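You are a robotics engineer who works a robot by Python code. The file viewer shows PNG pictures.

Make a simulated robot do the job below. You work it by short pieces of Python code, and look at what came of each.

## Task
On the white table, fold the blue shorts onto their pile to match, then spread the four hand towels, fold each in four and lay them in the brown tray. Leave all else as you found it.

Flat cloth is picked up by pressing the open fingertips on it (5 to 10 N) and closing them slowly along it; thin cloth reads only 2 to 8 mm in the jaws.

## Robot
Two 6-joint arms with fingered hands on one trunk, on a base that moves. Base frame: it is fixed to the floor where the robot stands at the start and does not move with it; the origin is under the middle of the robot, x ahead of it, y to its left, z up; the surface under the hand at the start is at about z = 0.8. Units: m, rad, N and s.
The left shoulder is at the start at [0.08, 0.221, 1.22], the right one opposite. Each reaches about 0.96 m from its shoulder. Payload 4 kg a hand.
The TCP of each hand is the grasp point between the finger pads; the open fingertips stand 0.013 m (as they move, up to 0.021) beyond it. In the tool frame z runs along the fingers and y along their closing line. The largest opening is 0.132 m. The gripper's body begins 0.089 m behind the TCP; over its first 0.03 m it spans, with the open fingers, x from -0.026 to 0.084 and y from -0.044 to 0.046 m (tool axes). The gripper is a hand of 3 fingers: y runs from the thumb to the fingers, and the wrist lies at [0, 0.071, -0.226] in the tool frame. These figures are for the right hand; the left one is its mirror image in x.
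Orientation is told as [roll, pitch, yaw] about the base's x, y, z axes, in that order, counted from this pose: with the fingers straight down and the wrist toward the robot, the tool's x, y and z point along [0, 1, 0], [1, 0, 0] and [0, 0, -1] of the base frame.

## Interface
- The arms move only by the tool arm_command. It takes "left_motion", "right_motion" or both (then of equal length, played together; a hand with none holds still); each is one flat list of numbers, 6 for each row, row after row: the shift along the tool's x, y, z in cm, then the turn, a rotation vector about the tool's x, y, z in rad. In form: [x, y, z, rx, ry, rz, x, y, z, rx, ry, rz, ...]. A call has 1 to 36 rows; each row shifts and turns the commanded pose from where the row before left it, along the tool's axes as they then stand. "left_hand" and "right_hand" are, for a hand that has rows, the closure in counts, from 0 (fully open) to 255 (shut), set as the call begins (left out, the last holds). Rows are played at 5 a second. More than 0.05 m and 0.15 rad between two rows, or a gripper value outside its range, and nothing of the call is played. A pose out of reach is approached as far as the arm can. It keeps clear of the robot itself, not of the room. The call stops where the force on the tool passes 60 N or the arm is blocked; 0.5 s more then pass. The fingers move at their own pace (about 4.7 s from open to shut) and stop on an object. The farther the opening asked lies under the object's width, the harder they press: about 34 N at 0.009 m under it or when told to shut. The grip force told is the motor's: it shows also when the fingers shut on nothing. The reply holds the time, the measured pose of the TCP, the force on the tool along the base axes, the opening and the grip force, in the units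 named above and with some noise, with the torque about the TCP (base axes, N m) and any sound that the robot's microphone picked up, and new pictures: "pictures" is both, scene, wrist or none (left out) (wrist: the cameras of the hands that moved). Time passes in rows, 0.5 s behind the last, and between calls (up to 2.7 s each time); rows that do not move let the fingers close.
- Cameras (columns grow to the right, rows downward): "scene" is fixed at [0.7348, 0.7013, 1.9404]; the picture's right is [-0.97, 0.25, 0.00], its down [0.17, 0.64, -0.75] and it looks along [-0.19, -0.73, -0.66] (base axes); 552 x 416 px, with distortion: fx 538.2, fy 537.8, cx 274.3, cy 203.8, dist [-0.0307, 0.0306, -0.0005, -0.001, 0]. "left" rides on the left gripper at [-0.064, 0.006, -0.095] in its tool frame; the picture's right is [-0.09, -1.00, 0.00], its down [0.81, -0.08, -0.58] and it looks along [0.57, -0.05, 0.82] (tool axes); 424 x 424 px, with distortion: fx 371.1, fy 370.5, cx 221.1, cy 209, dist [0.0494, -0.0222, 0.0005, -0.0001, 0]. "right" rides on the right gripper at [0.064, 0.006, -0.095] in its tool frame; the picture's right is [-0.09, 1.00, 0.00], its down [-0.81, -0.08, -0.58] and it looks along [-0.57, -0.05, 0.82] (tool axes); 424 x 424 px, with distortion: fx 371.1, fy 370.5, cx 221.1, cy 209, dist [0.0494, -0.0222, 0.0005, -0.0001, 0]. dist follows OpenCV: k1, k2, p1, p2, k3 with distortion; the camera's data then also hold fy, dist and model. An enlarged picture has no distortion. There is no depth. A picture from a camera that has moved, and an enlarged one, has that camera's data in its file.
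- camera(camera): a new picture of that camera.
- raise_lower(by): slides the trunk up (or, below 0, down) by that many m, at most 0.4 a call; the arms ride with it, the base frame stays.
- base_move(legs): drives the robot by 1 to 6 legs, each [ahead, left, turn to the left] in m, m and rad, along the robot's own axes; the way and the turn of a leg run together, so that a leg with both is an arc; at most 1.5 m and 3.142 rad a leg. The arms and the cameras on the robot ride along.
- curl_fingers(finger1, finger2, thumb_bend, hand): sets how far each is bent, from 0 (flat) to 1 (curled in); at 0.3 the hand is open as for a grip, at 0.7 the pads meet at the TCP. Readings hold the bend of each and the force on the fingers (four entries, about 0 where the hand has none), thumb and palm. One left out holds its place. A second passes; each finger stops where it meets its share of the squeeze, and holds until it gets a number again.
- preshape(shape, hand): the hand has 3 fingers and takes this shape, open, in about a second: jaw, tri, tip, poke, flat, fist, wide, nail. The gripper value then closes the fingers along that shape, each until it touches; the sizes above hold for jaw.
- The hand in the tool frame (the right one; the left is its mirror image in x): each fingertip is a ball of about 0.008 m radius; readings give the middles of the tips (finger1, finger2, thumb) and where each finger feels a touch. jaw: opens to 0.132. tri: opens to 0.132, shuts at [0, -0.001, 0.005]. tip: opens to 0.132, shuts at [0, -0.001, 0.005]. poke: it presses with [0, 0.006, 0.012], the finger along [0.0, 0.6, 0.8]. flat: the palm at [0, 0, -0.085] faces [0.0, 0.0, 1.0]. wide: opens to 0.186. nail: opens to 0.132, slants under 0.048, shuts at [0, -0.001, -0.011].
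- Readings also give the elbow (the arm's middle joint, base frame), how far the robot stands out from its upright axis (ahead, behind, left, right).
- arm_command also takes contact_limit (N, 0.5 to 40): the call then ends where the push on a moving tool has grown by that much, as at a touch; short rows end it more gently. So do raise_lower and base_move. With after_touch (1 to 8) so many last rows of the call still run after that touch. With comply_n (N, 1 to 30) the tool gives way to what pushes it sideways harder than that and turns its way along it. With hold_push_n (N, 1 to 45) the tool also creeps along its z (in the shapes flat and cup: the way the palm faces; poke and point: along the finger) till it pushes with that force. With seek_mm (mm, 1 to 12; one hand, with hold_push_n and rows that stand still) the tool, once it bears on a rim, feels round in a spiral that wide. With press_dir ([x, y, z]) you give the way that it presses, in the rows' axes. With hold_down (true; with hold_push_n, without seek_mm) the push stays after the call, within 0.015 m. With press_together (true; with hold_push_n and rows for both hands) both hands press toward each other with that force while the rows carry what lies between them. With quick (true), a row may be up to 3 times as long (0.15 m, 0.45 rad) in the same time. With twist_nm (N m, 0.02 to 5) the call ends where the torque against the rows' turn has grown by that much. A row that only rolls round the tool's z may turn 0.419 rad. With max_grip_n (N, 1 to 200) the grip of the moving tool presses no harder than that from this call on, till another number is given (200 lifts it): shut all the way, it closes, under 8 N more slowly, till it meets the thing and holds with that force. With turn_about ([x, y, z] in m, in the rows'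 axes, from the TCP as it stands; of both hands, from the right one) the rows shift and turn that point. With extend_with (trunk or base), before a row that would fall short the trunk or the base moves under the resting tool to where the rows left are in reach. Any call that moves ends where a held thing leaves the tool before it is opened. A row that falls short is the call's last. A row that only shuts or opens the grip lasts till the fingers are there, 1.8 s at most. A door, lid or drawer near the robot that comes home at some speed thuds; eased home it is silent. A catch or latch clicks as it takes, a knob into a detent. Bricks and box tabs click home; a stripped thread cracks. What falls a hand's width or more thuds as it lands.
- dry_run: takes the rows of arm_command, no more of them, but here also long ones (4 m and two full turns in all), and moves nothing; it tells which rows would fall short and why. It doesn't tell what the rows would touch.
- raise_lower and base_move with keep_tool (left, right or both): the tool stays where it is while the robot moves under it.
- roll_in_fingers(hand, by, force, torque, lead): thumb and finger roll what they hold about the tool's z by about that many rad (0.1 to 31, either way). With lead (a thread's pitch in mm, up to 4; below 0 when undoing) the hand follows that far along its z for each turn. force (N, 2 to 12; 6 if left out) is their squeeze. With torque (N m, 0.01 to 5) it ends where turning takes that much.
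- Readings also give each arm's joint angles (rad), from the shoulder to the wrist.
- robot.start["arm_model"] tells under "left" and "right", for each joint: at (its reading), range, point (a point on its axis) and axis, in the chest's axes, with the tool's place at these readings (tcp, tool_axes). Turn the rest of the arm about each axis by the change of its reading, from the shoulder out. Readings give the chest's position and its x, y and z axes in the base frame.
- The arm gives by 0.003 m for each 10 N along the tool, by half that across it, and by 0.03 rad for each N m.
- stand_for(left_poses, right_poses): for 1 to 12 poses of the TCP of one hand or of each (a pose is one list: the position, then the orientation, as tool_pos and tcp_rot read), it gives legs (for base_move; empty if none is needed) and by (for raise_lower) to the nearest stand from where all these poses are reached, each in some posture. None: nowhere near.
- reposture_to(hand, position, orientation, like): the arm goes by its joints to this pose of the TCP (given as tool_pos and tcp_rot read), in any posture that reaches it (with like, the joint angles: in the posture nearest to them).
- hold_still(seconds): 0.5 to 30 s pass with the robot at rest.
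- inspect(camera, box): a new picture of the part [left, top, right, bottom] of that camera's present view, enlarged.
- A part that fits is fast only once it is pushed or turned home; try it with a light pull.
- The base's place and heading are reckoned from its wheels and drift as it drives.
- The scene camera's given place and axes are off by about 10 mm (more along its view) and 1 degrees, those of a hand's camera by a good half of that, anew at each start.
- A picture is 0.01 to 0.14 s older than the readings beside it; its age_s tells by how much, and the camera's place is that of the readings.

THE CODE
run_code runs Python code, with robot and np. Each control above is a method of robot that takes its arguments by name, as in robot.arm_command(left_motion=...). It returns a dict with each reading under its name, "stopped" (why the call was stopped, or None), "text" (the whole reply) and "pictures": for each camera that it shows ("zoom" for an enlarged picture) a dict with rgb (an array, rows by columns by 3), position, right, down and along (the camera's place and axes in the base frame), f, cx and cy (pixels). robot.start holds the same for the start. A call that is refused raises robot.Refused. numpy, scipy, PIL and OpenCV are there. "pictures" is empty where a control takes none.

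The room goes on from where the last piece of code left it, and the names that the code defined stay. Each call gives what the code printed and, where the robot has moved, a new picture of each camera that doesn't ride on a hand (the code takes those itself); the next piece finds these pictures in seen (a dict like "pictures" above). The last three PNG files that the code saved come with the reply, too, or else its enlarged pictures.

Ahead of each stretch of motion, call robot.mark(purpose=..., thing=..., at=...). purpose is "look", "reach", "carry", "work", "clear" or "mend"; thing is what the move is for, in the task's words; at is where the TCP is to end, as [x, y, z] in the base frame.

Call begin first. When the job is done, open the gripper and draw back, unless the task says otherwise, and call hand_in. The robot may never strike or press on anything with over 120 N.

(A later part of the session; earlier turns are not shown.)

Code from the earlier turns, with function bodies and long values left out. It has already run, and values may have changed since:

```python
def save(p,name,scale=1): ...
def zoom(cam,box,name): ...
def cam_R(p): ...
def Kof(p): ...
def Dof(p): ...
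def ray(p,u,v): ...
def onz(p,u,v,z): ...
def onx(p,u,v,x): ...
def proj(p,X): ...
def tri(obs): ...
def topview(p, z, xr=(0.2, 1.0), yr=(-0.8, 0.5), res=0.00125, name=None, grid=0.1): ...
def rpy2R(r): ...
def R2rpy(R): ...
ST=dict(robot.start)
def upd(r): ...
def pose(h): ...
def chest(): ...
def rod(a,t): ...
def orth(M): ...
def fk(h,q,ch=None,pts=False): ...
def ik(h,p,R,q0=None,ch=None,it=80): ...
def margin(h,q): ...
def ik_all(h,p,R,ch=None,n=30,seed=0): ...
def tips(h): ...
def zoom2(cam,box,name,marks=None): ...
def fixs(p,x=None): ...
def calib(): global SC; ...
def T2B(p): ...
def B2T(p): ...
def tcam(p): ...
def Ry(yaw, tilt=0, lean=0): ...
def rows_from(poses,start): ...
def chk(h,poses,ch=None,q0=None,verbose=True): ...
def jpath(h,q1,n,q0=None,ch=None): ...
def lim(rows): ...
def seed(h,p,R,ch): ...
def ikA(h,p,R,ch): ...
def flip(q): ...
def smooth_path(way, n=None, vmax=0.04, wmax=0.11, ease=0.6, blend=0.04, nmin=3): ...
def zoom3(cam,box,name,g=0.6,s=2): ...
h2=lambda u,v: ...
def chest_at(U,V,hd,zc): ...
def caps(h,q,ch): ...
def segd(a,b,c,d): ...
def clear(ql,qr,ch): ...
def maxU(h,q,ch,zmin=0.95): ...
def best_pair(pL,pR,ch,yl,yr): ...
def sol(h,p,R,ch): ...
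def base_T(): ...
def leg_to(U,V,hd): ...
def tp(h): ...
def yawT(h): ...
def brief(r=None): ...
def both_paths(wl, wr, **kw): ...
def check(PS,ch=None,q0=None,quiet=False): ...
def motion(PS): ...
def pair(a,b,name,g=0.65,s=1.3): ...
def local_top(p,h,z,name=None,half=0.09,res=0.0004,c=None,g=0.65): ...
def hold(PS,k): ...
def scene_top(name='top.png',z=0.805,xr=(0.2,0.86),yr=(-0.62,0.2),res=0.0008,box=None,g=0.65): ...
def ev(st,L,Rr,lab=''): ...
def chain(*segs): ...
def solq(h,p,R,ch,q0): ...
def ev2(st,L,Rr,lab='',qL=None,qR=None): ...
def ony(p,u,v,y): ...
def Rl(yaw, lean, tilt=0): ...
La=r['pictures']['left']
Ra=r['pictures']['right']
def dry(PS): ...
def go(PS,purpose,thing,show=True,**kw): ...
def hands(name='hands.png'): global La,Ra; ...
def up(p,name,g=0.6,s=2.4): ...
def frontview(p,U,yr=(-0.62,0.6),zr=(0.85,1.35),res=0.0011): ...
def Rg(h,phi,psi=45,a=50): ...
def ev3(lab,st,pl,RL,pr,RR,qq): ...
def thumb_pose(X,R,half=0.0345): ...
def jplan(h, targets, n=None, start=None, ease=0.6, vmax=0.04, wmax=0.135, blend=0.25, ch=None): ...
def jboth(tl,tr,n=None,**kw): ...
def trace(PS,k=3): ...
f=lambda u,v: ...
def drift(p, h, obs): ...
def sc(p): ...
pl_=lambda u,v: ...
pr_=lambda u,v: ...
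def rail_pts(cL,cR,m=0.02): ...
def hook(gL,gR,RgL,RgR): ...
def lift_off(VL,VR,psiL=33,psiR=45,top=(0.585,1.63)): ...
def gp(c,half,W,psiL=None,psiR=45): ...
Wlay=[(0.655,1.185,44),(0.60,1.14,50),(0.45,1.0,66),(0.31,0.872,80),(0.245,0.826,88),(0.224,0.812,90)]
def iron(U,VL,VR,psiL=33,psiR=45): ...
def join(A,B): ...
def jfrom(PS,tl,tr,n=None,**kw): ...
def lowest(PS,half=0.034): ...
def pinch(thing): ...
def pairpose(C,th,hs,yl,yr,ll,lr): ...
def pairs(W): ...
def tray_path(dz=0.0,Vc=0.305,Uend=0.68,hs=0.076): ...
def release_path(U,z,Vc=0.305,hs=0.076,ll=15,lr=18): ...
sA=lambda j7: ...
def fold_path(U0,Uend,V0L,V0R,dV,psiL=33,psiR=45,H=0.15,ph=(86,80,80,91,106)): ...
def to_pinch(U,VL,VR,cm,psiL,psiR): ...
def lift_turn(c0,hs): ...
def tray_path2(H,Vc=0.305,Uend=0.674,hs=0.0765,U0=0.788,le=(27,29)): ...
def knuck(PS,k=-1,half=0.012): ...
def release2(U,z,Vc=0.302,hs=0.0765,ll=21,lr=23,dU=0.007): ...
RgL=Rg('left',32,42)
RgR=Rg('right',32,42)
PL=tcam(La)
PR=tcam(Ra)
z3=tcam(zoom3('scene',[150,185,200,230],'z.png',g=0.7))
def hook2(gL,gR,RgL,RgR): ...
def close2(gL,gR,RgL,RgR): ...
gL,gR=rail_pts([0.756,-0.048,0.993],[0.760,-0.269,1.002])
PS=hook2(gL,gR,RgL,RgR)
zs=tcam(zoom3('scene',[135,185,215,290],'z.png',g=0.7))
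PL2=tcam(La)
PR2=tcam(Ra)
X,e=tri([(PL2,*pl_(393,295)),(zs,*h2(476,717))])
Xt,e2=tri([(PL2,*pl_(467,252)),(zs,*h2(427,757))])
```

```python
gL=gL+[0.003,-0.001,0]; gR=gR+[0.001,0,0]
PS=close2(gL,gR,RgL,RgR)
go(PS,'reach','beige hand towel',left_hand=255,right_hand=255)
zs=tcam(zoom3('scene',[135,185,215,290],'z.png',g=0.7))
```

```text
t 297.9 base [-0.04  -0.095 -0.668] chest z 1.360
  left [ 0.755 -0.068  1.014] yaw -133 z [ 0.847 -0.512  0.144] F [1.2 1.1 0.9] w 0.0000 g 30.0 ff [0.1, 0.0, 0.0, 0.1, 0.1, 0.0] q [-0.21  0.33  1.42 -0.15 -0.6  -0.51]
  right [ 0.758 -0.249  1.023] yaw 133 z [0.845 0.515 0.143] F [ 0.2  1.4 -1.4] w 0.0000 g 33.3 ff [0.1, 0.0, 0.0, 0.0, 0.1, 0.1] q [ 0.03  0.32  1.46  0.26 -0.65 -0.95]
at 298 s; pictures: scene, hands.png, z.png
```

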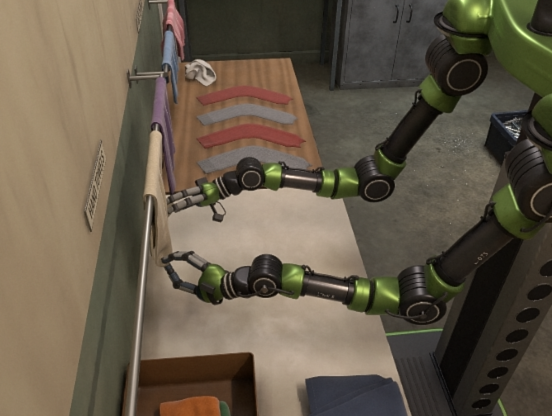

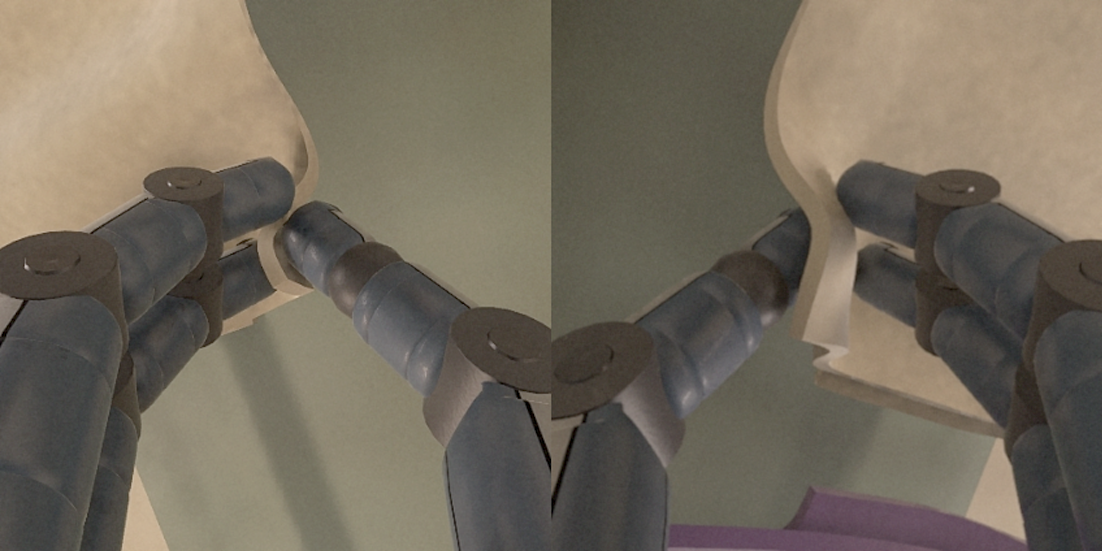

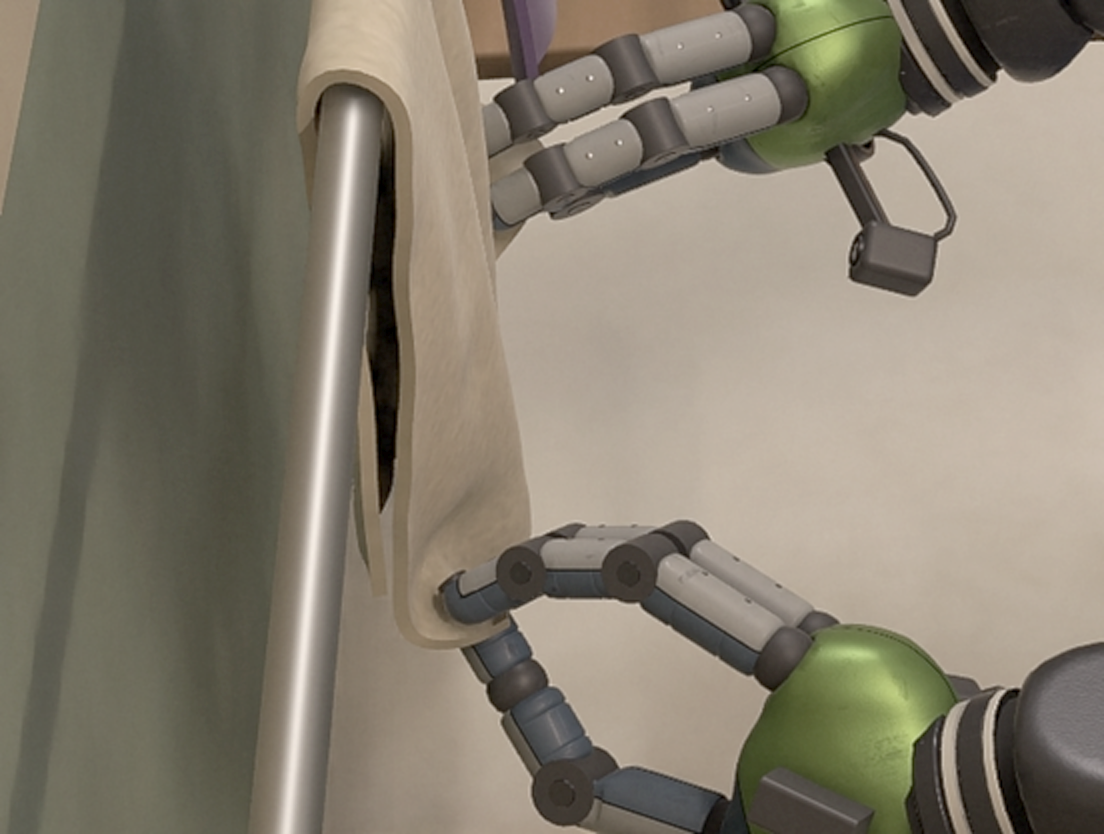

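```python
z2=zoom3('left',[160,100,300,270],'z2.png',g=0.65)
z3=zoom3('scene',[152,248,192,278],'z.png',g=0.7)
print(ST.get('left_touch'), [ (k,v) for k,v in ST.items() if k.startswith('left') and ('touch' in k or 'finger' in k or 'bend' in k)])
```

```text
[None, None, [0.0049, -0.008, 0.0129]] [('left_bend', [0.7, 0.69, 0.7]), ('left_finger forces', [0.1, 0.0, 0.0, 0.1, 0.1, 0.0]), ('left_fingertips', [[-0.0122, 0.0078, 0.0074], [0.0121, 0.008, 0.0077], [0.0, -0.0061, 0.0061]]), ('left_touch', [None, None, [0.0049, -0.008, 0.0129]])]
at 298 s; pictures: z2.png, z.png
```

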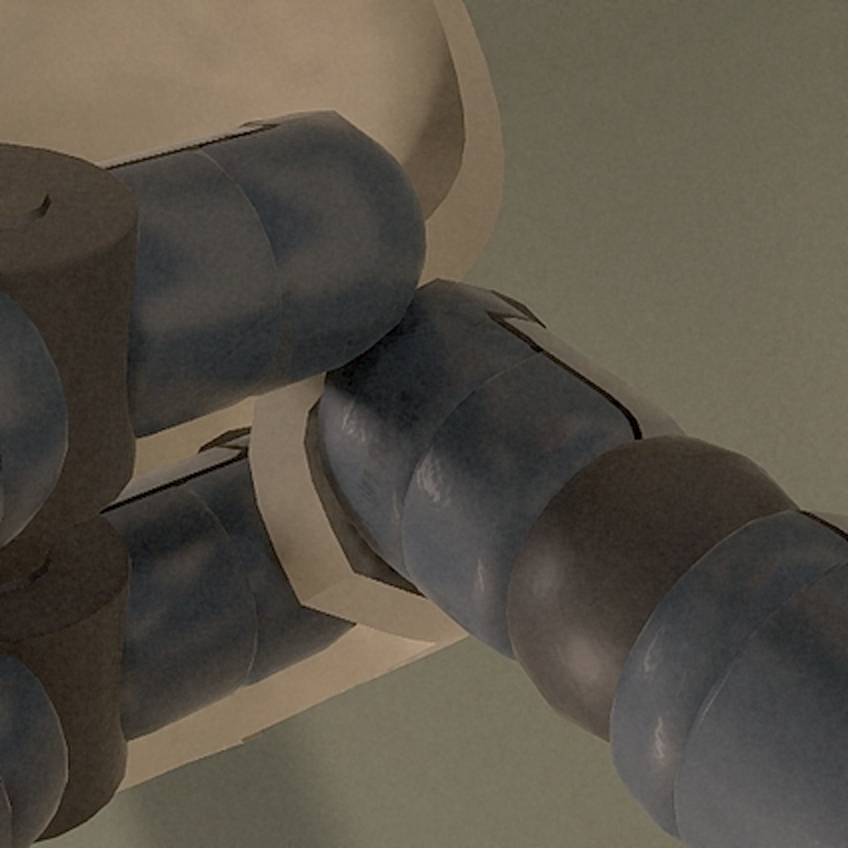

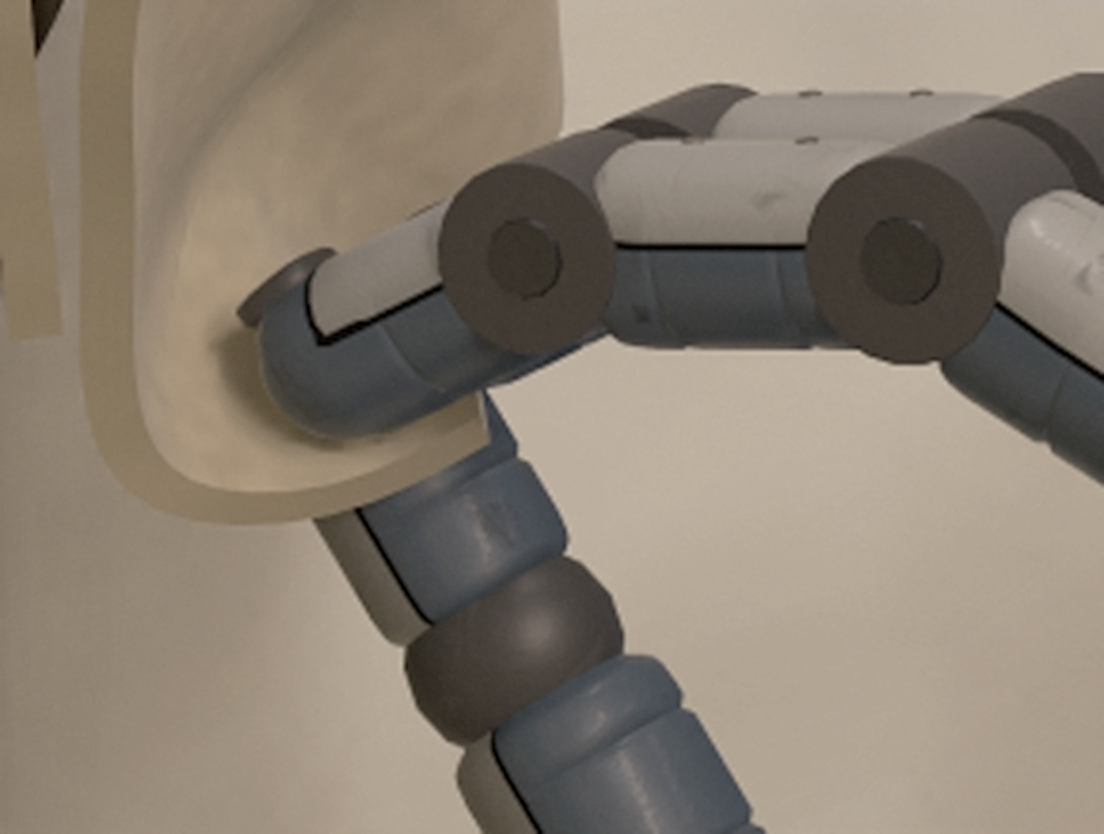

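```python
PS=chain(([(np.array([0.757,-0.070,1.016]),RgL)],None,dict(n=3,ease=0.0)),([(np.array([0.760,-0.078,1.024]),RgL)],None,dict(n=4,ease=0.0)))
go(PS,'mend','beige hand towel',left_hand=195)
z3=zoom3('scene',[152,248,192,278],'z.png',g=0.7)
```

```text
t 300.1 base [-0.04  -0.095 -0.668] chest z 1.360
  left [ 0.76  -0.079  1.024] yaw -132 z [ 0.849 -0.511  0.136] F [1.5 1.2 1.4] w 0.0308 g 0.1 ff [0.0, 0.1, 0.0, 0.0, 0.1, 0.1] q [-0.23  0.35  1.42 -0.18 -0.64 -0.49]
  right [ 0.758 -0.249  1.023] yaw 133 z [0.845 0.515 0.143] F [-0.1  1.4 -1.4] w 0.0000 g 33.8 ff [0.0, 0.1, 0.0, 0.0, 0.1, 0.0] q [ 0.03  0.32  1.46  0.26 -0.65 -0.95]
at 300 s; pictures: scene, hands.png, z.png
```

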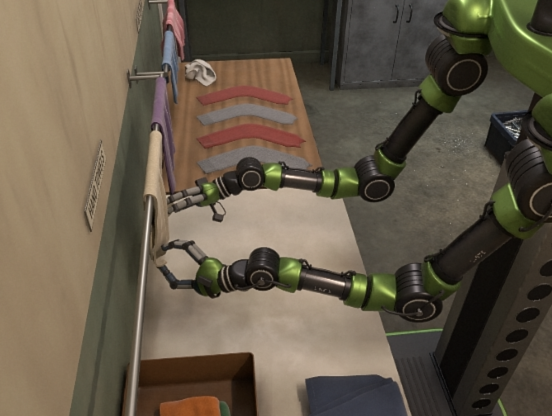

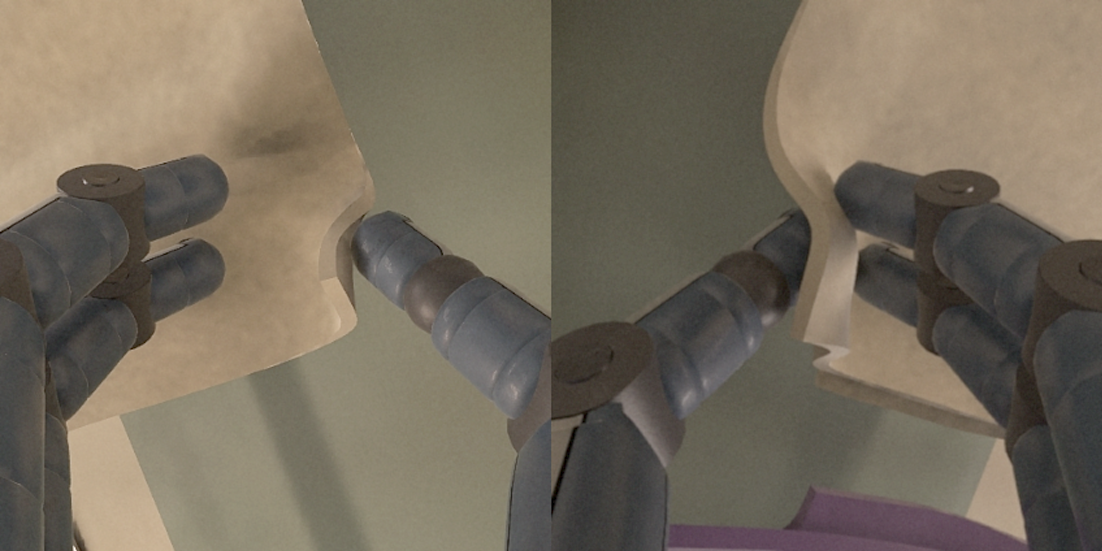

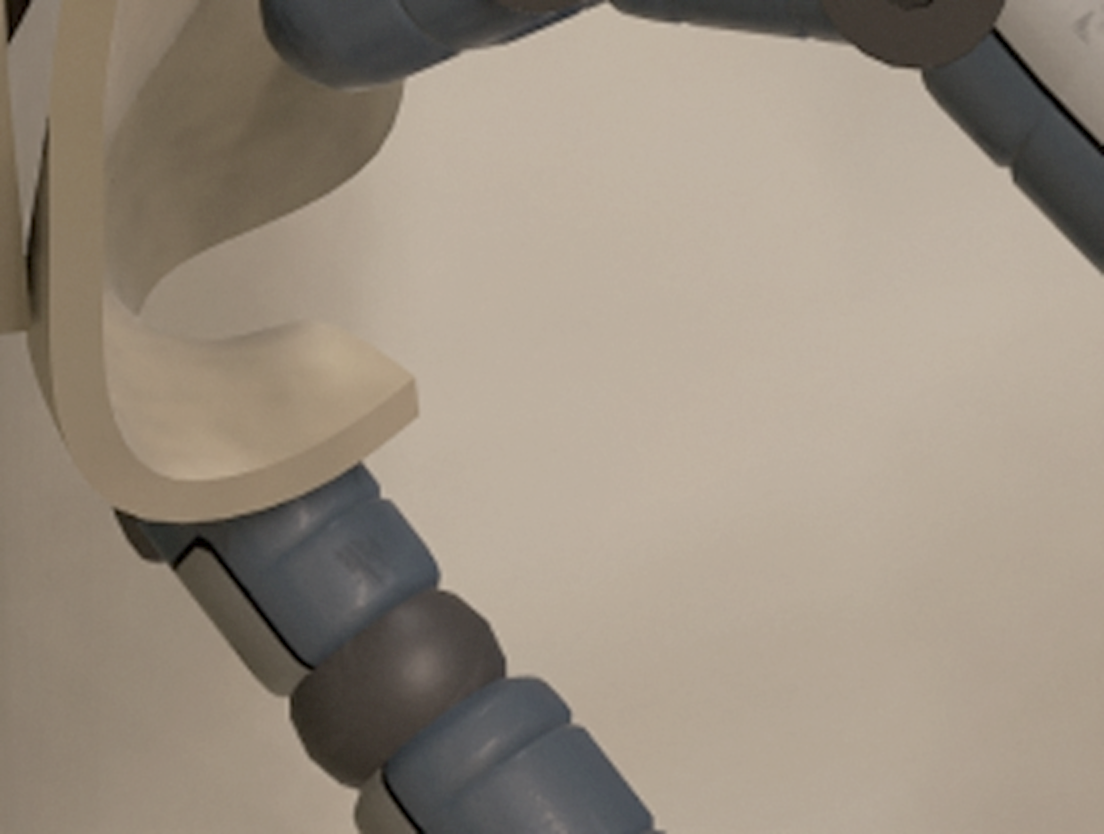

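```python
PS=chain(([(np.array([0.759,-0.080,1.024]),RgL)],None,dict(n=6,ease=0.0)))
go(PS,'mend','beige hand towel',left_hand=110)
z3=tcam(zoom3('scene',[148,243,196,283],'z.png',g=0.7))
print(B2T(tips('left')))
```

```text
t 301.6 base [-0.04  -0.095 -0.668] chest z 1.360
  left [ 0.759 -0.08   1.024] yaw -133 z [ 0.844 -0.517  0.142] F [1.4 1.5 1.4] w 0.0749 g 0.0 ff [0.0, 0.0, 0.1, 0.0, 0.1, 0.0] q [-0.23  0.35  1.42 -0.16 -0.63 -0.5 ]
  right [ 0.758 -0.249  1.023] yaw 133 z [0.845 0.515 0.143] F [-0.   1.4 -1.2] w 0.0000 g 34.0 ff [0.1, 0.0, 0.0, 0.0, 0.0, 0.0] q [ 0.03  0.32  1.46  0.26 -0.65 -0.95]
[[ 0.741 -0.111  1.054]
 [ 0.75  -0.093  1.068]
 [ 0.781 -0.063  0.987]]
at 302 s; pictures: scene, hands.png, z.png
```

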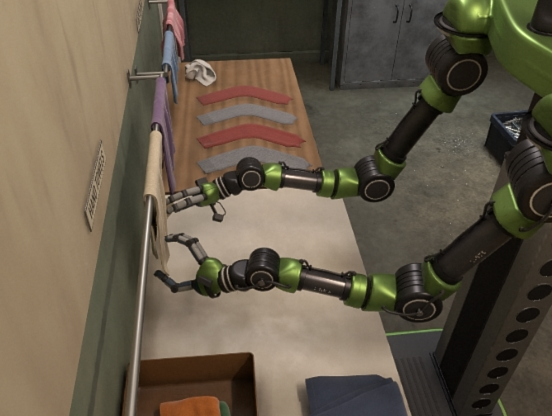

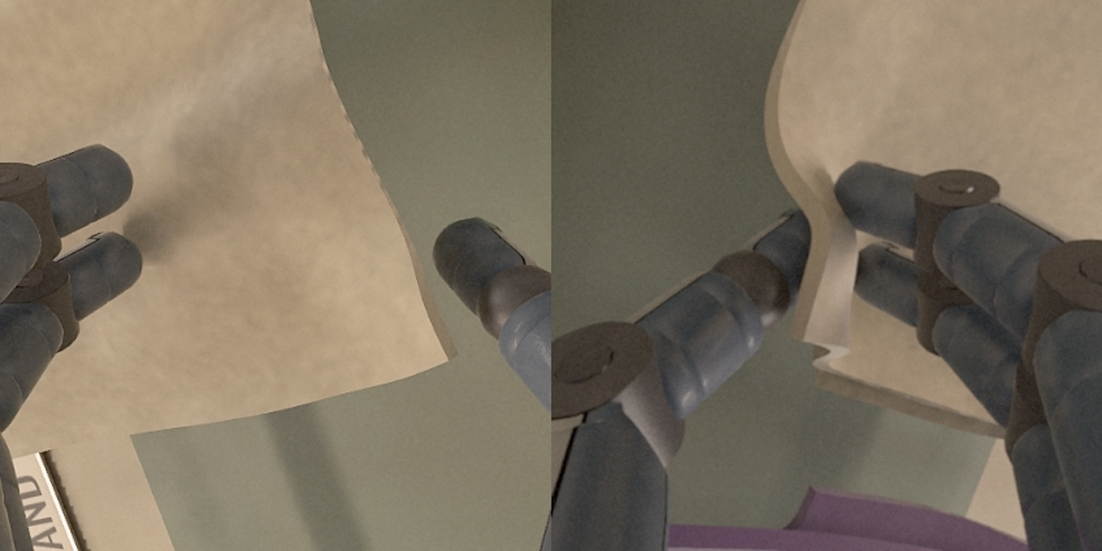

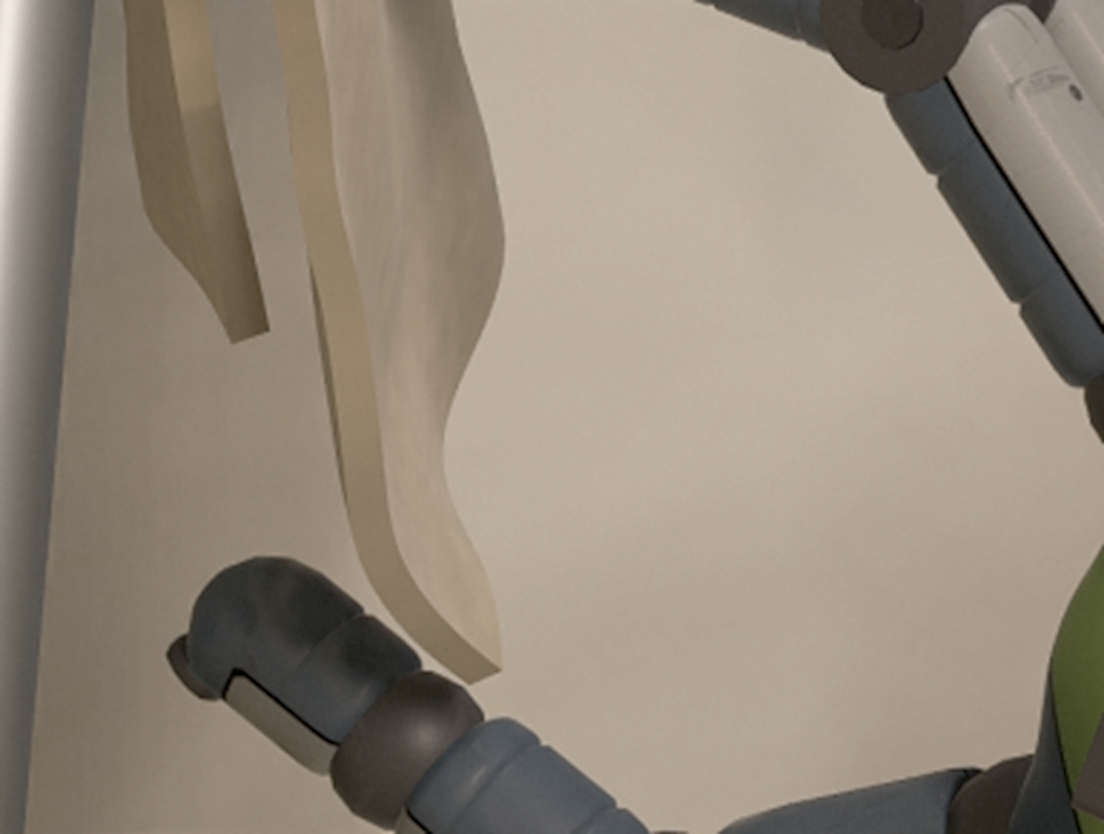

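```python
PL2=tcam(La)
X,e=tri([(PL2,*pl_(452,358)),(z3,*h2(485,677))]); Xt,e2=tri([(PL2,*pl_(467,252)),(z3,*h2(265,630))]); print('L corner',X,e,'thumb',Xt,e2,'rel',X-Xt)
PS=chain(([(np.array([0.761,-0.075,1.022]),RgL)],None,dict(n=4,ease=0.0)),([(np.array([0.754,-0.070,1.015]),RgL)],None,dict(n=9,ease=0.0)))
go(PS,'mend','beige hand towel',left_hand=255)
z3=tcam(zoom3('scene',[148,243,196,283],'z.png',g=0.7))
```

```text
L corner [ 0.758 -0.046  0.993] [array([8. , 4.7]), array([ -1.8, -10.8])] thumb [ 0.784 -0.063  0.985] [array([6.9, 3.3]), array([ -0.9, -10.9])] rel [-0.026  0.017  0.009]
t 305.9 base [-0.04  -0.095 -0.668] chest z 1.360
  left [ 0.754 -0.07   1.015] yaw -133 z [ 0.844 -0.517  0.141] F [1.3 0.7 1.8] w 0.0000 g 33.6 ff [0.0, 0.0, 0.0, 0.0, 0.0, 0.0] q [-0.21  0.33  1.43 -0.14 -0.61 -0.52]
  right [ 0.758 -0.249  1.023] yaw 133 z [0.844 0.517 0.142] F [-0.   1.4 -1.4] w 0.0000 g 34.0 ff [0.0, 0.0, 0.0, 0.0, 0.0, 0.0] q [ 0.03  0.32  1.46  0.26 -0.65 -0.95]
at 306 s; pictures: scene, hands.png, z.png
```

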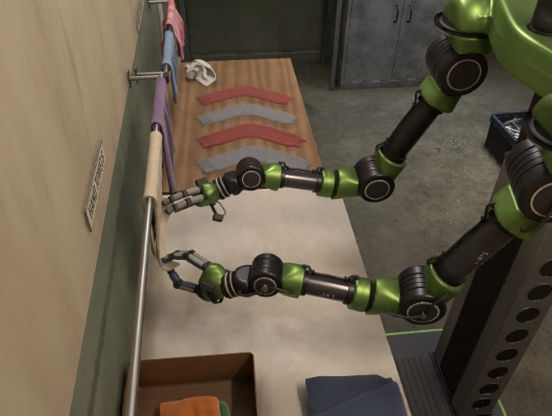

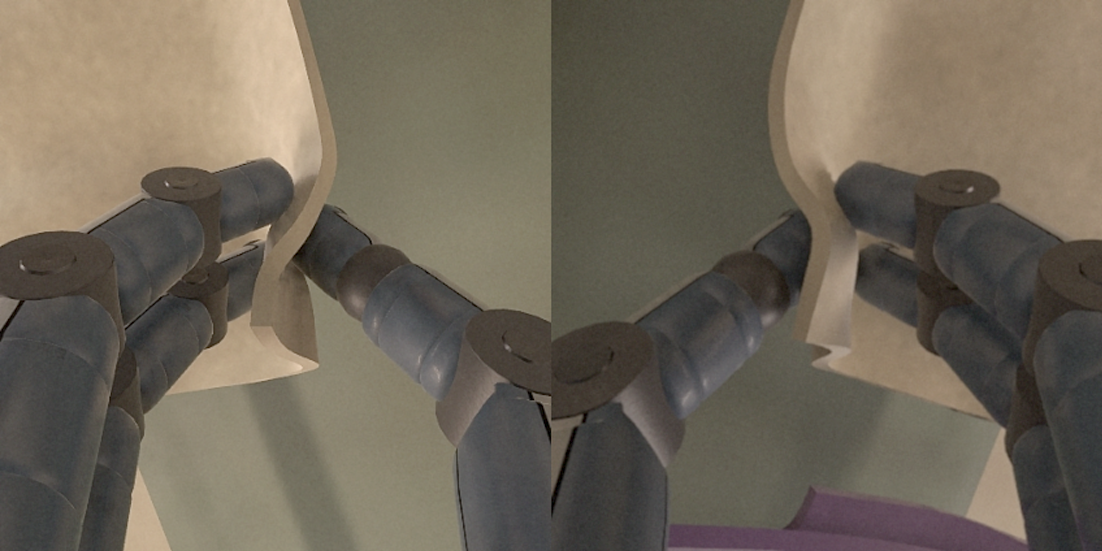

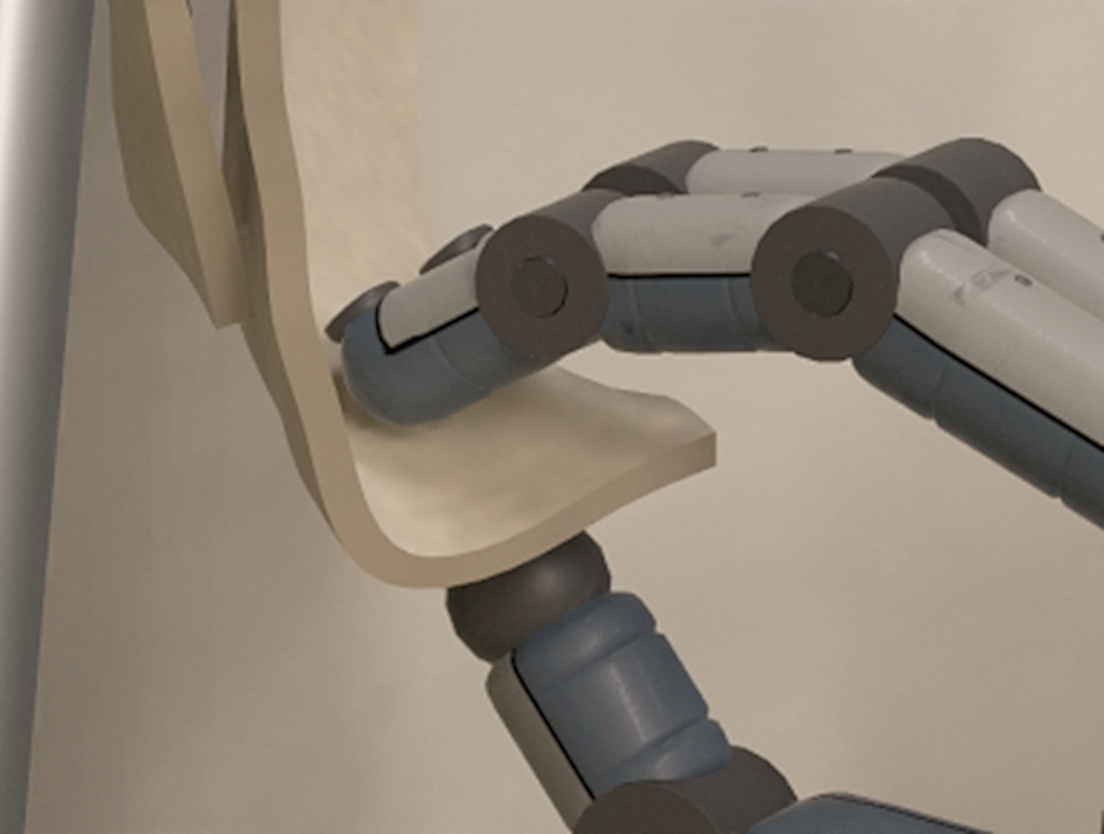

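```python
PS=lift_off(-0.070,-0.243,42,42,top=(0.597,1.636))
q=check(PS)
go(PS,'carry','beige hand towel')
```

```text
left n 30 err 0.0002 margin 0.23 dq 0.07 maxU 0.771 elbow 1.00 [-0.292  1.148  2.117 -0.189 -1.771 -0.74 ]
right n 30 err 0.0002 margin 0.20 dq 0.07 maxU 0.775 elbow 1.00 [ 0.046  1.149  2.149  0.177 -1.803 -0.689]
clearance min 0.115 at 6, end 0.126
t 313.4 base [-0.04  -0.095 -0.668] chest z 1.360
  left [ 0.594 -0.065  1.635] yaw -146 z [ 0.748 -0.509  0.426] F [1.5 1.3 1.8] w 0.0000 g 33.9 ff [0.1, 0.1, 0.0, 0.1, 0.1, 0.1] q [-0.3   1.15  2.14 -0.21 -1.78 -0.74]
  right [ 0.598 -0.251  1.636] yaw 146 z [0.75  0.513 0.418] F [-1.2  1.9 -2.4] w 0.0000 g 34.0 ff [0.0, 0.0, 0.0, 0.0, 0.0, 0.0] q [ 0.05  1.16  2.15  0.18 -1.83 -0.68]
at 313 s; pictures: scene, hands.png
```

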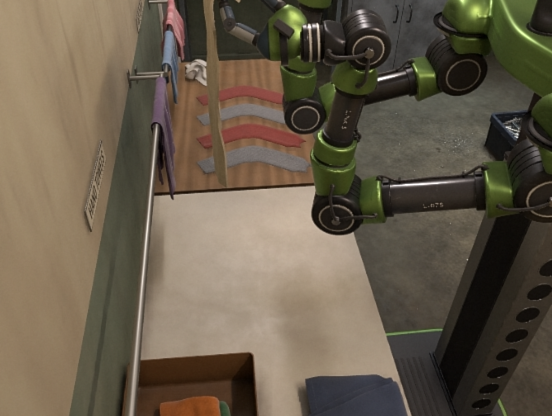

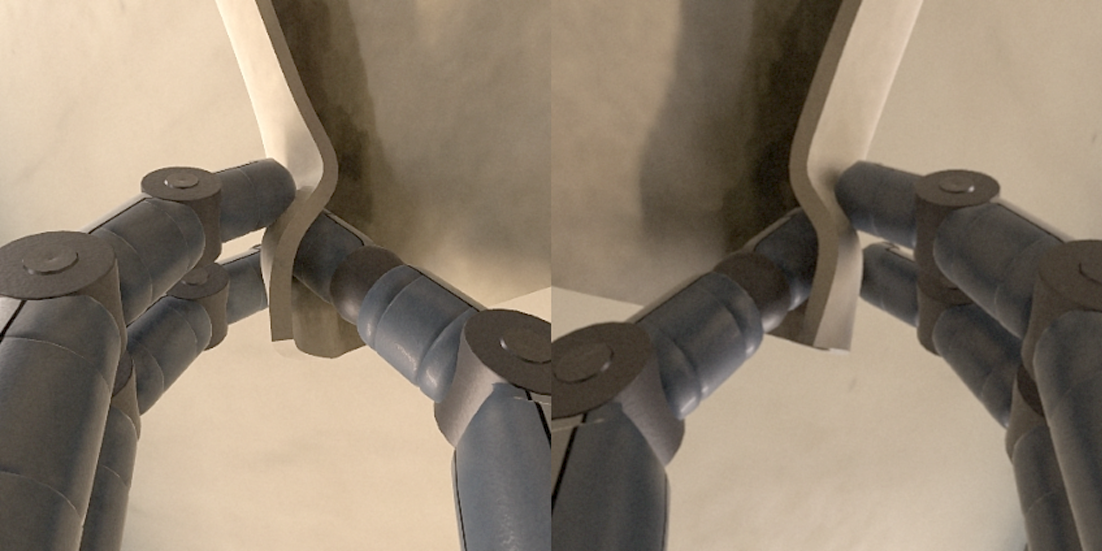

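```python
c=-0.098; half=0.092
wl,wr=gp(c,half,[(0.65,1.40,28),(0.675,1.225,42)],42,42)
wl[0][0][1]-=0.02; wr[0][0][1]-=0.02
PS=chain((wl,wr,dict(vmax=0.028,ease=0.7,blend=0.05)))
q=check(PS)
go(PS,'carry','beige hand towel')
Wl=Wlay[:-1]+[(0.217,0.818,90)]
wl,wr=gp(c,half,Wl,42,42)
PS=chain((wl,wr,dict(vmax=0.024,wmax=0.08,ease=0.7,blend=0.03)))
q=check(PS); print(dry(PS))
```

```text
left n 19 err 0.0001 margin 0.23 dq 0.06 maxU 0.698 elbow 1.03 [-0.102  0.423  2.091  0.024 -1.541 -0.663]
right n 19 err 0.0002 margin 0.19 dq 0.06 maxU 0.698 elbow 1.03 [-0.105  0.43   2.079  0.038 -1.536 -0.673]
clearance min 0.125 at 16, end 0.125
t 321.2 base [-0.04  -0.095 -0.668] chest z 1.360
  left [ 0.676 -0.005  1.225] yaw -119 z [ 0.86  -0.509 -0.011] F [1.1 0.4 1. ] w 0.0000 g 34.1 ff [0.1, 0.0, 0.0, 0.0, 0.0, 0.1] q [-0.1   0.42  2.1   0.02 -1.55 -0.66]
  right [ 0.677 -0.189  1.226] yaw 120 z [ 0.861  0.509 -0.003] F [-0.4  1.  -0.9] w 0.0000 g 34.0 ff [0.0, 0.0, 0.0, 0.0, 0.0, 0.0] q [-0.11  0.43  2.08  0.04 -1.54 -0.66]
left n 33 err 0.0002 margin 0.13 dq 0.06 maxU 0.695 elbow 0.98 [-0.54  -0.821  2.329  0.032 -1.337 -0.188]
right n 33 err 0.0002 margin 0.14 dq 0.06 maxU 0.697 elbow 0.98 [-0.463 -0.821  2.328  0.05  -1.34  -0.288]
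clearance min 0.125 at 16, end 0.125
True
at 322 s; pictures: scene, hands.png
```

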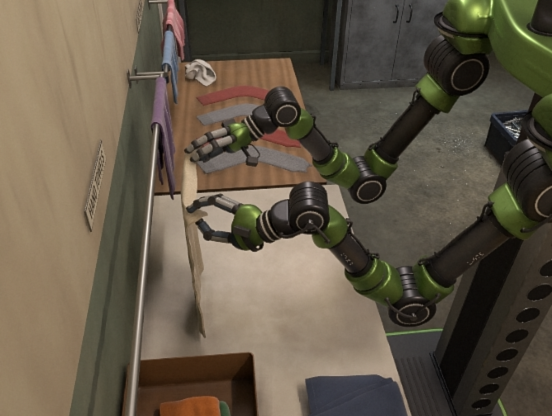

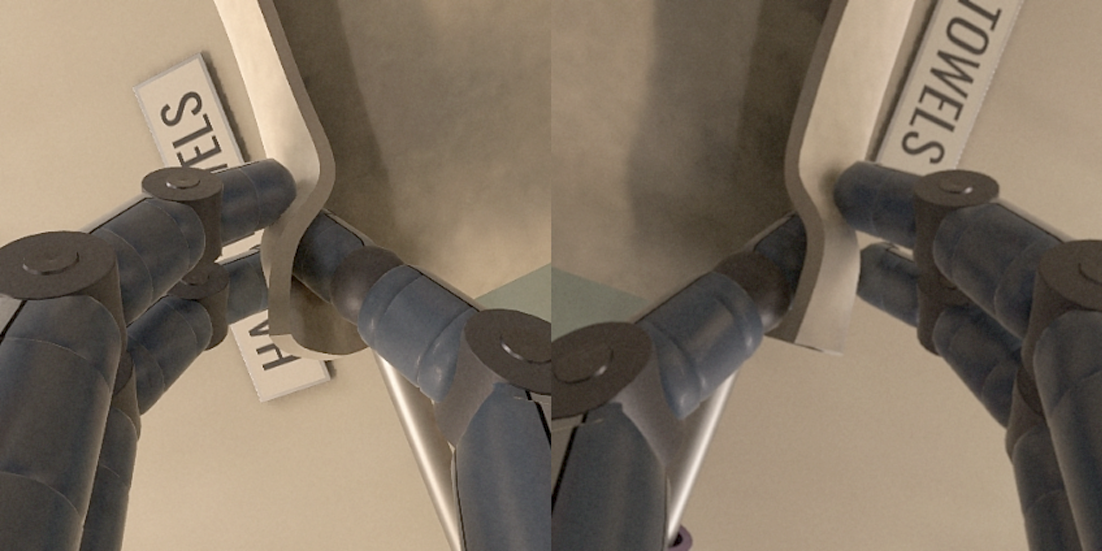

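```python
go(PS,'work','beige hand towel')
p=scene_top('top.png',z=0.806,xr=(0.15,0.8),yr=(-0.35,0.15),g=0.9)
```

```text
t 329.5 base [-0.04  -0.095 -0.668] chest z 1.360
  left [ 0.218 -0.006  0.817] yaw -42 z [ 0.573 -0.515 -0.637] F [ 0.6 -0.6  0.5] w 0.0000 g 34.1 ff [0.0, 0.0, 0.0, 0.0, 0.0, 0.0] q [-0.53 -0.82  2.33  0.04 -1.33 -0.2 ]
  right [ 0.218 -0.192  0.817] yaw 42 z [ 0.573  0.51  -0.642] F [ 0.5 -0.1 -0.8] w 0.0000 g 34.5 ff [0.0, 0.0, 0.1, 0.1, 0.0, 0.0] q [-0.45 -0.82  2.33  0.05 -1.34 -0.3 ]
at 329 s; pictures: scene, hands.png, top.png
```

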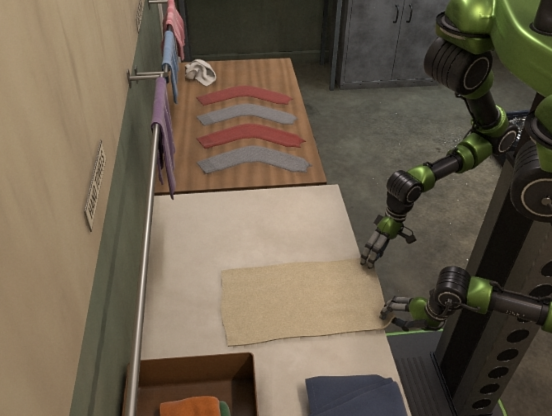

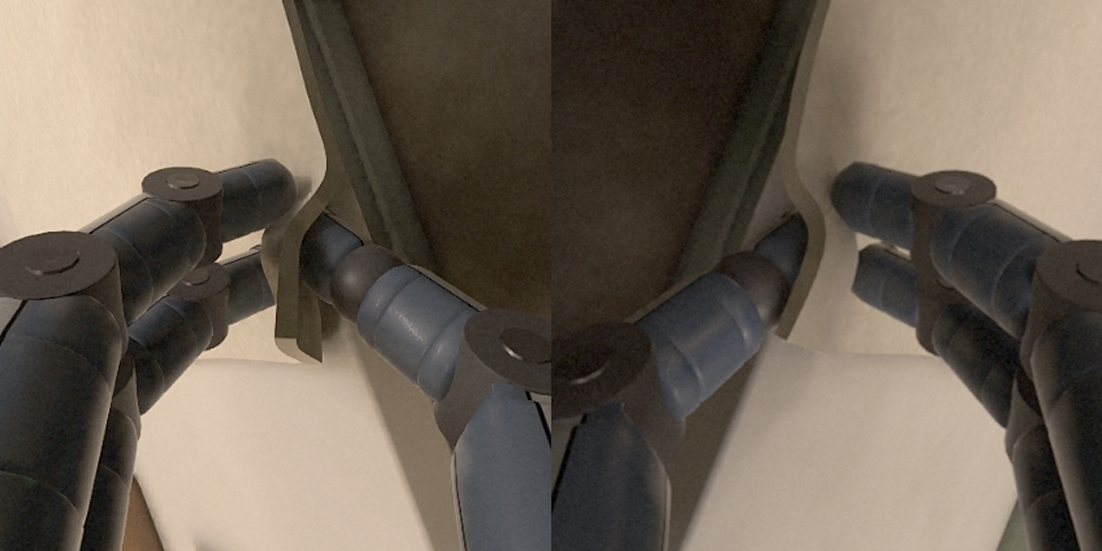

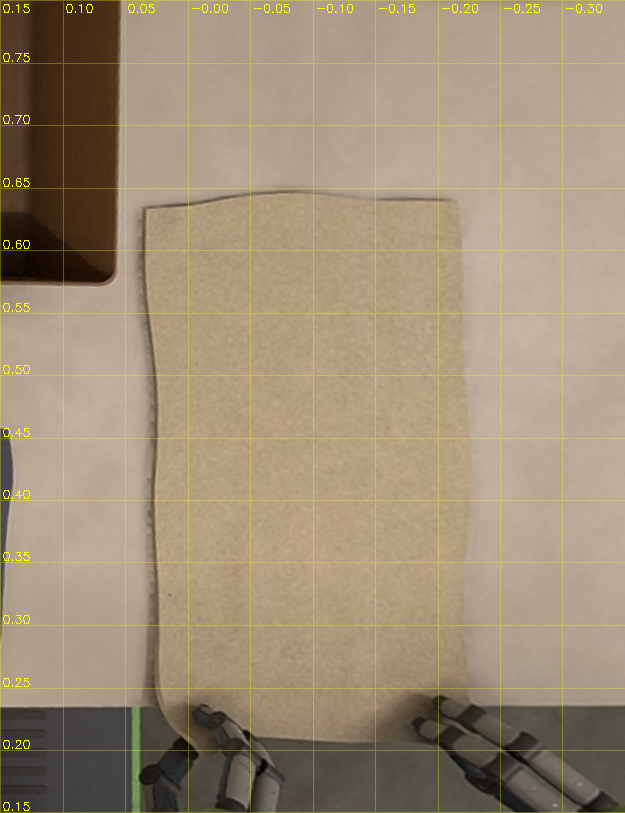

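```python
robot.mark(purpose='clear',thing='beige hand towel',at=[float(x) for x in pose('left')[0]])
m=[0]*6*7
r=upd(robot.arm_command(left_motion=m,right_motion=m,left_hand=180,right_hand=180)); brief(r); hands()
p=scene_top('top.png',z=0.806,xr=(0.15,0.8),yr=(-0.35,0.15),g=0.9)
```

```text
t 331.6 base [-0.04  -0.095 -0.668] chest z 1.360
  left [ 0.219 -0.006  0.817] yaw -42 z [ 0.571 -0.516 -0.639] F [ 0.2 -0.8  0.2] w 0.0403 g 0.1 ff [0.0, 0.1, 0.0, 0.0, 0.1, 0.0] q [-0.52 -0.82  2.32  0.04 -1.33 -0.2 ]
  right [ 0.219 -0.192  0.817] yaw 42 z [ 0.572  0.511 -0.642] F [ 0.5 -0.  -0.4] w 0.0395 g 0.0 ff [0.0, 0.0, 0.0, 0.0, 0.0, 0.0] q [-0.45 -0.82  2.32  0.05 -1.34 -0.3 ]
at 332 s; pictures: scene, hands.png, top.png
```

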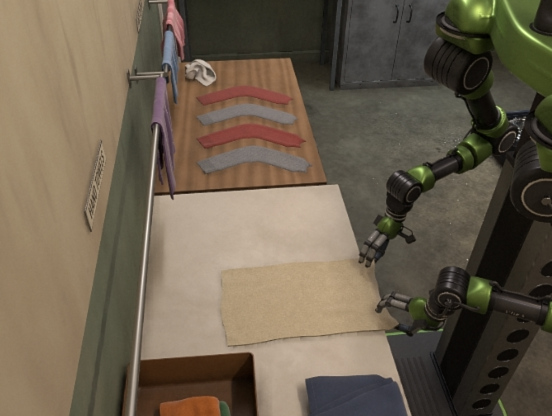

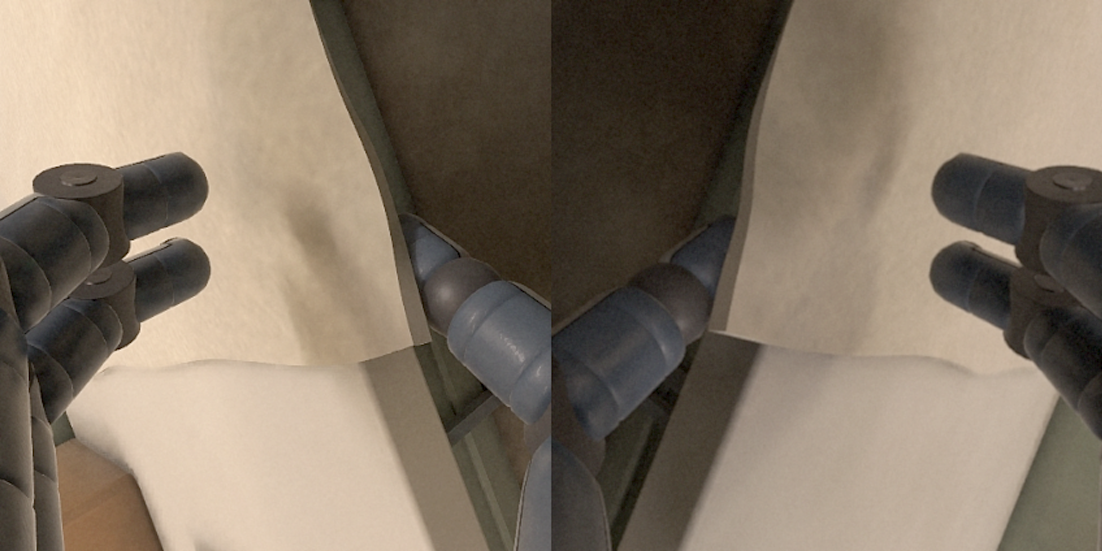

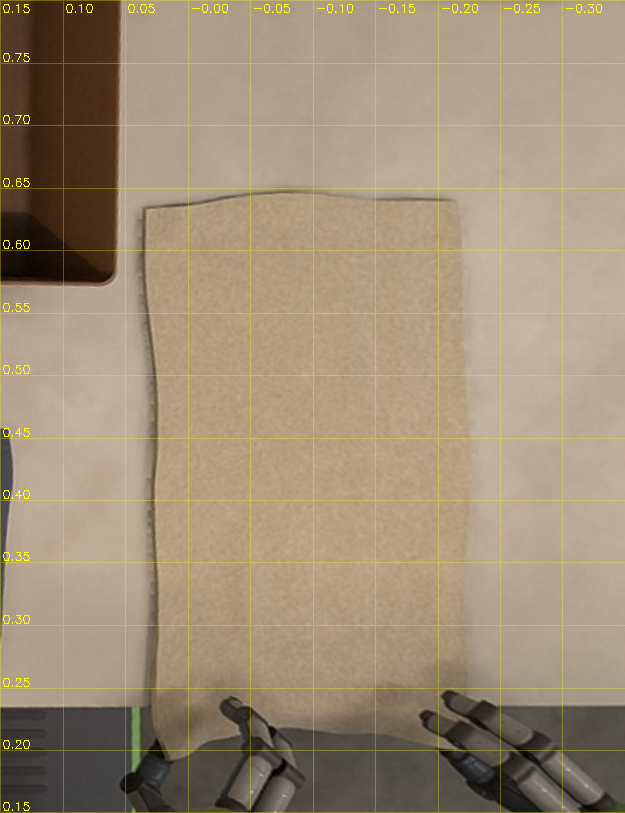

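```python
VL,VR=0.000,-0.195
PS=chain(([([0.217,VL,0.819],Rg('left',90,42))],[([0.219,VR,0.819],Rg('right',90,42))],dict(n=8,ease=0.0)))
go(PS,'reach','beige hand towel',left_hand=255,right_hand=255)
PS=fold_path(0.219,0.580,VL,VR,0.009,42,42,ph=(86,81,82,93,108))
q=check(PS); print(dry(PS))
```

```text
t 333.9 base [-0.04  -0.095 -0.668] chest z 1.360
  left [ 0.216 -0.     0.82 ] yaw -42 z [ 0.571 -0.516 -0.639] F [ 0.2 -0.9  0.4] w 0.0000 g 33.5 ff [0.1, 0.0, 0.1, 0.1, 0.0, 0.1] q [-0.48 -0.83  2.34  0.04 -1.33 -0.25]
  right [ 0.219 -0.194  0.819] yaw 42 z [ 0.572  0.511 -0.642] F [0.2 0.3 0. ] w 0.0000 g 34.1 ff [0.1, 0.0, 0.0, 0.1, 0.1, 0.0] q [-0.42 -0.82  2.33  0.05 -1.34 -0.33]
left n 25 err 0.0002 margin 0.03 dq 0.10 maxU 0.604 elbow 0.98 [-0.054  0.361  1.414  0.138 -1.952 -0.611]
right n 25 err 0.0002 margin 0.04 dq 0.10 maxU 0.605 elbow 0.98 [-0.095  0.376  1.392  0.142 -1.941 -0.59 ]
clearance min 0.135 at 0, end 0.136
True
at 334 s; pictures: scene, hands.png
```

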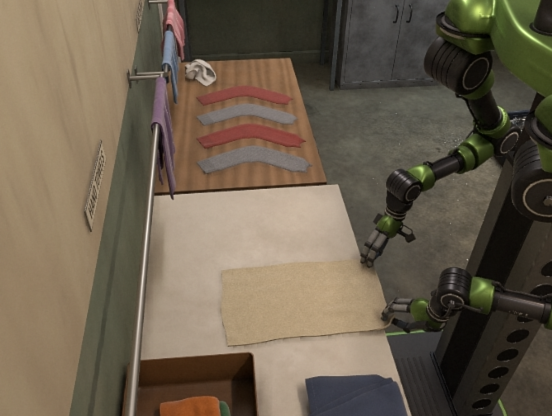

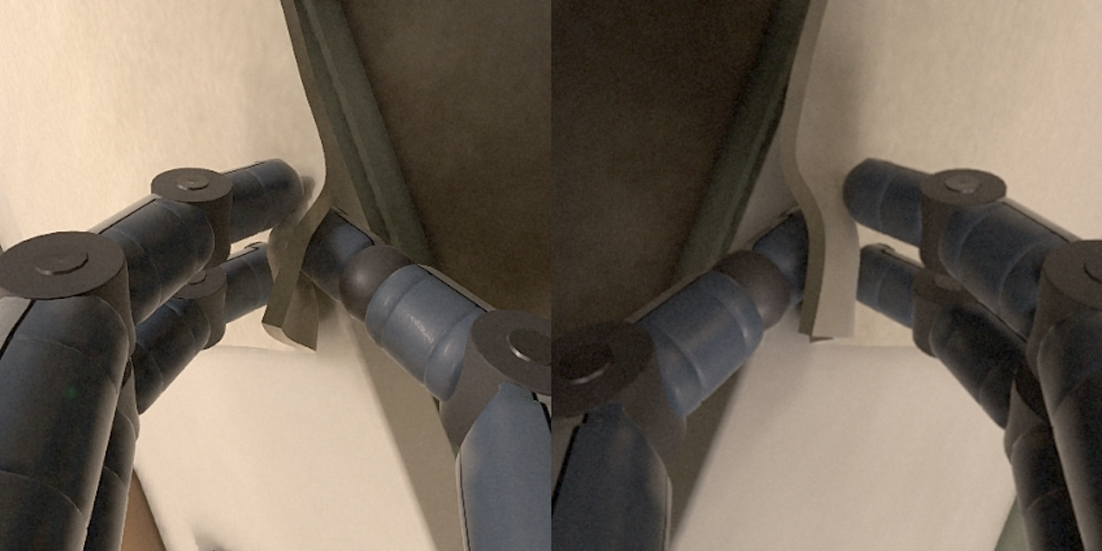

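```python
def fold_path2(U0,UL,UR,V0L,V0R,dV,psi=42,H=0.15,ph=(86,81,82,93,108)):
    def f(Uend,V0,h):
        Um=(U0+Uend+0.04)/2
        W=[(U0+0.03,0.875,ph[0],0.1),(Um-0.08,0.803+H-0.01,ph[1],0.3),(Um,0.803+H,ph[2],0.5),(Um+0.09,0.803+H*0.72,ph[3],0.8),(Uend,0.838,ph[4],1.0)]
        return [([u,V0+dV*s,z],Rg(h,p_,psi)) for u,z,p_,s in W]
    return chain((f(UL,V0L,'left'),f(UR,V0R,'right'),dict(vmax=0.024,wmax=0.08,ease=0.8,blend=0.03)))
PS=fold_path2(0.219,0.576,0.583,VL,VR,0.009)
q=check(PS)
go(PS,'work','beige hand towel')
p=scene_top('top.png',z=0.808,xr=(0.3,0.8),yr=(-0.35,0.15),g=0.9)
```

```text
left n 25 err 0.0002 margin 0.03 dq 0.10 maxU 0.600 elbow 0.98 [-0.054  0.35   1.431  0.138 -1.957 -0.61 ]
right n 25 err 0.0002 margin 0.04 dq 0.10 maxU 0.608 elbow 0.98 [-0.094  0.384  1.379  0.142 -1.937 -0.591]
clearance min 0.135 at 0, end 0.136
t 340.5 base [-0.04  -0.095 -0.668] chest z 1.360
  left [0.576 0.009 0.837] yaw -32 z [ 0.34  -0.507 -0.792] F [ 0.1 -2.3  0.4] w 0.0000 g 33.9 ff [0.0, 0.0, 0.1, 0.1, 0.1, 0.0] q [-0.06  0.34  1.46  0.13 -1.97 -0.61]
  right [ 0.583 -0.185  0.836] yaw 32 z [ 0.339  0.514 -0.788] F [-0.2  1.6  0.2] w 0.0000 g 33.8 ff [0.0, 0.0, 0.0, 0.0, 0.0, 0.0] q [-0.1   0.37  1.41  0.14 -1.95 -0.59]
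at 340 s; pictures: scene, hands.png, top.png
```

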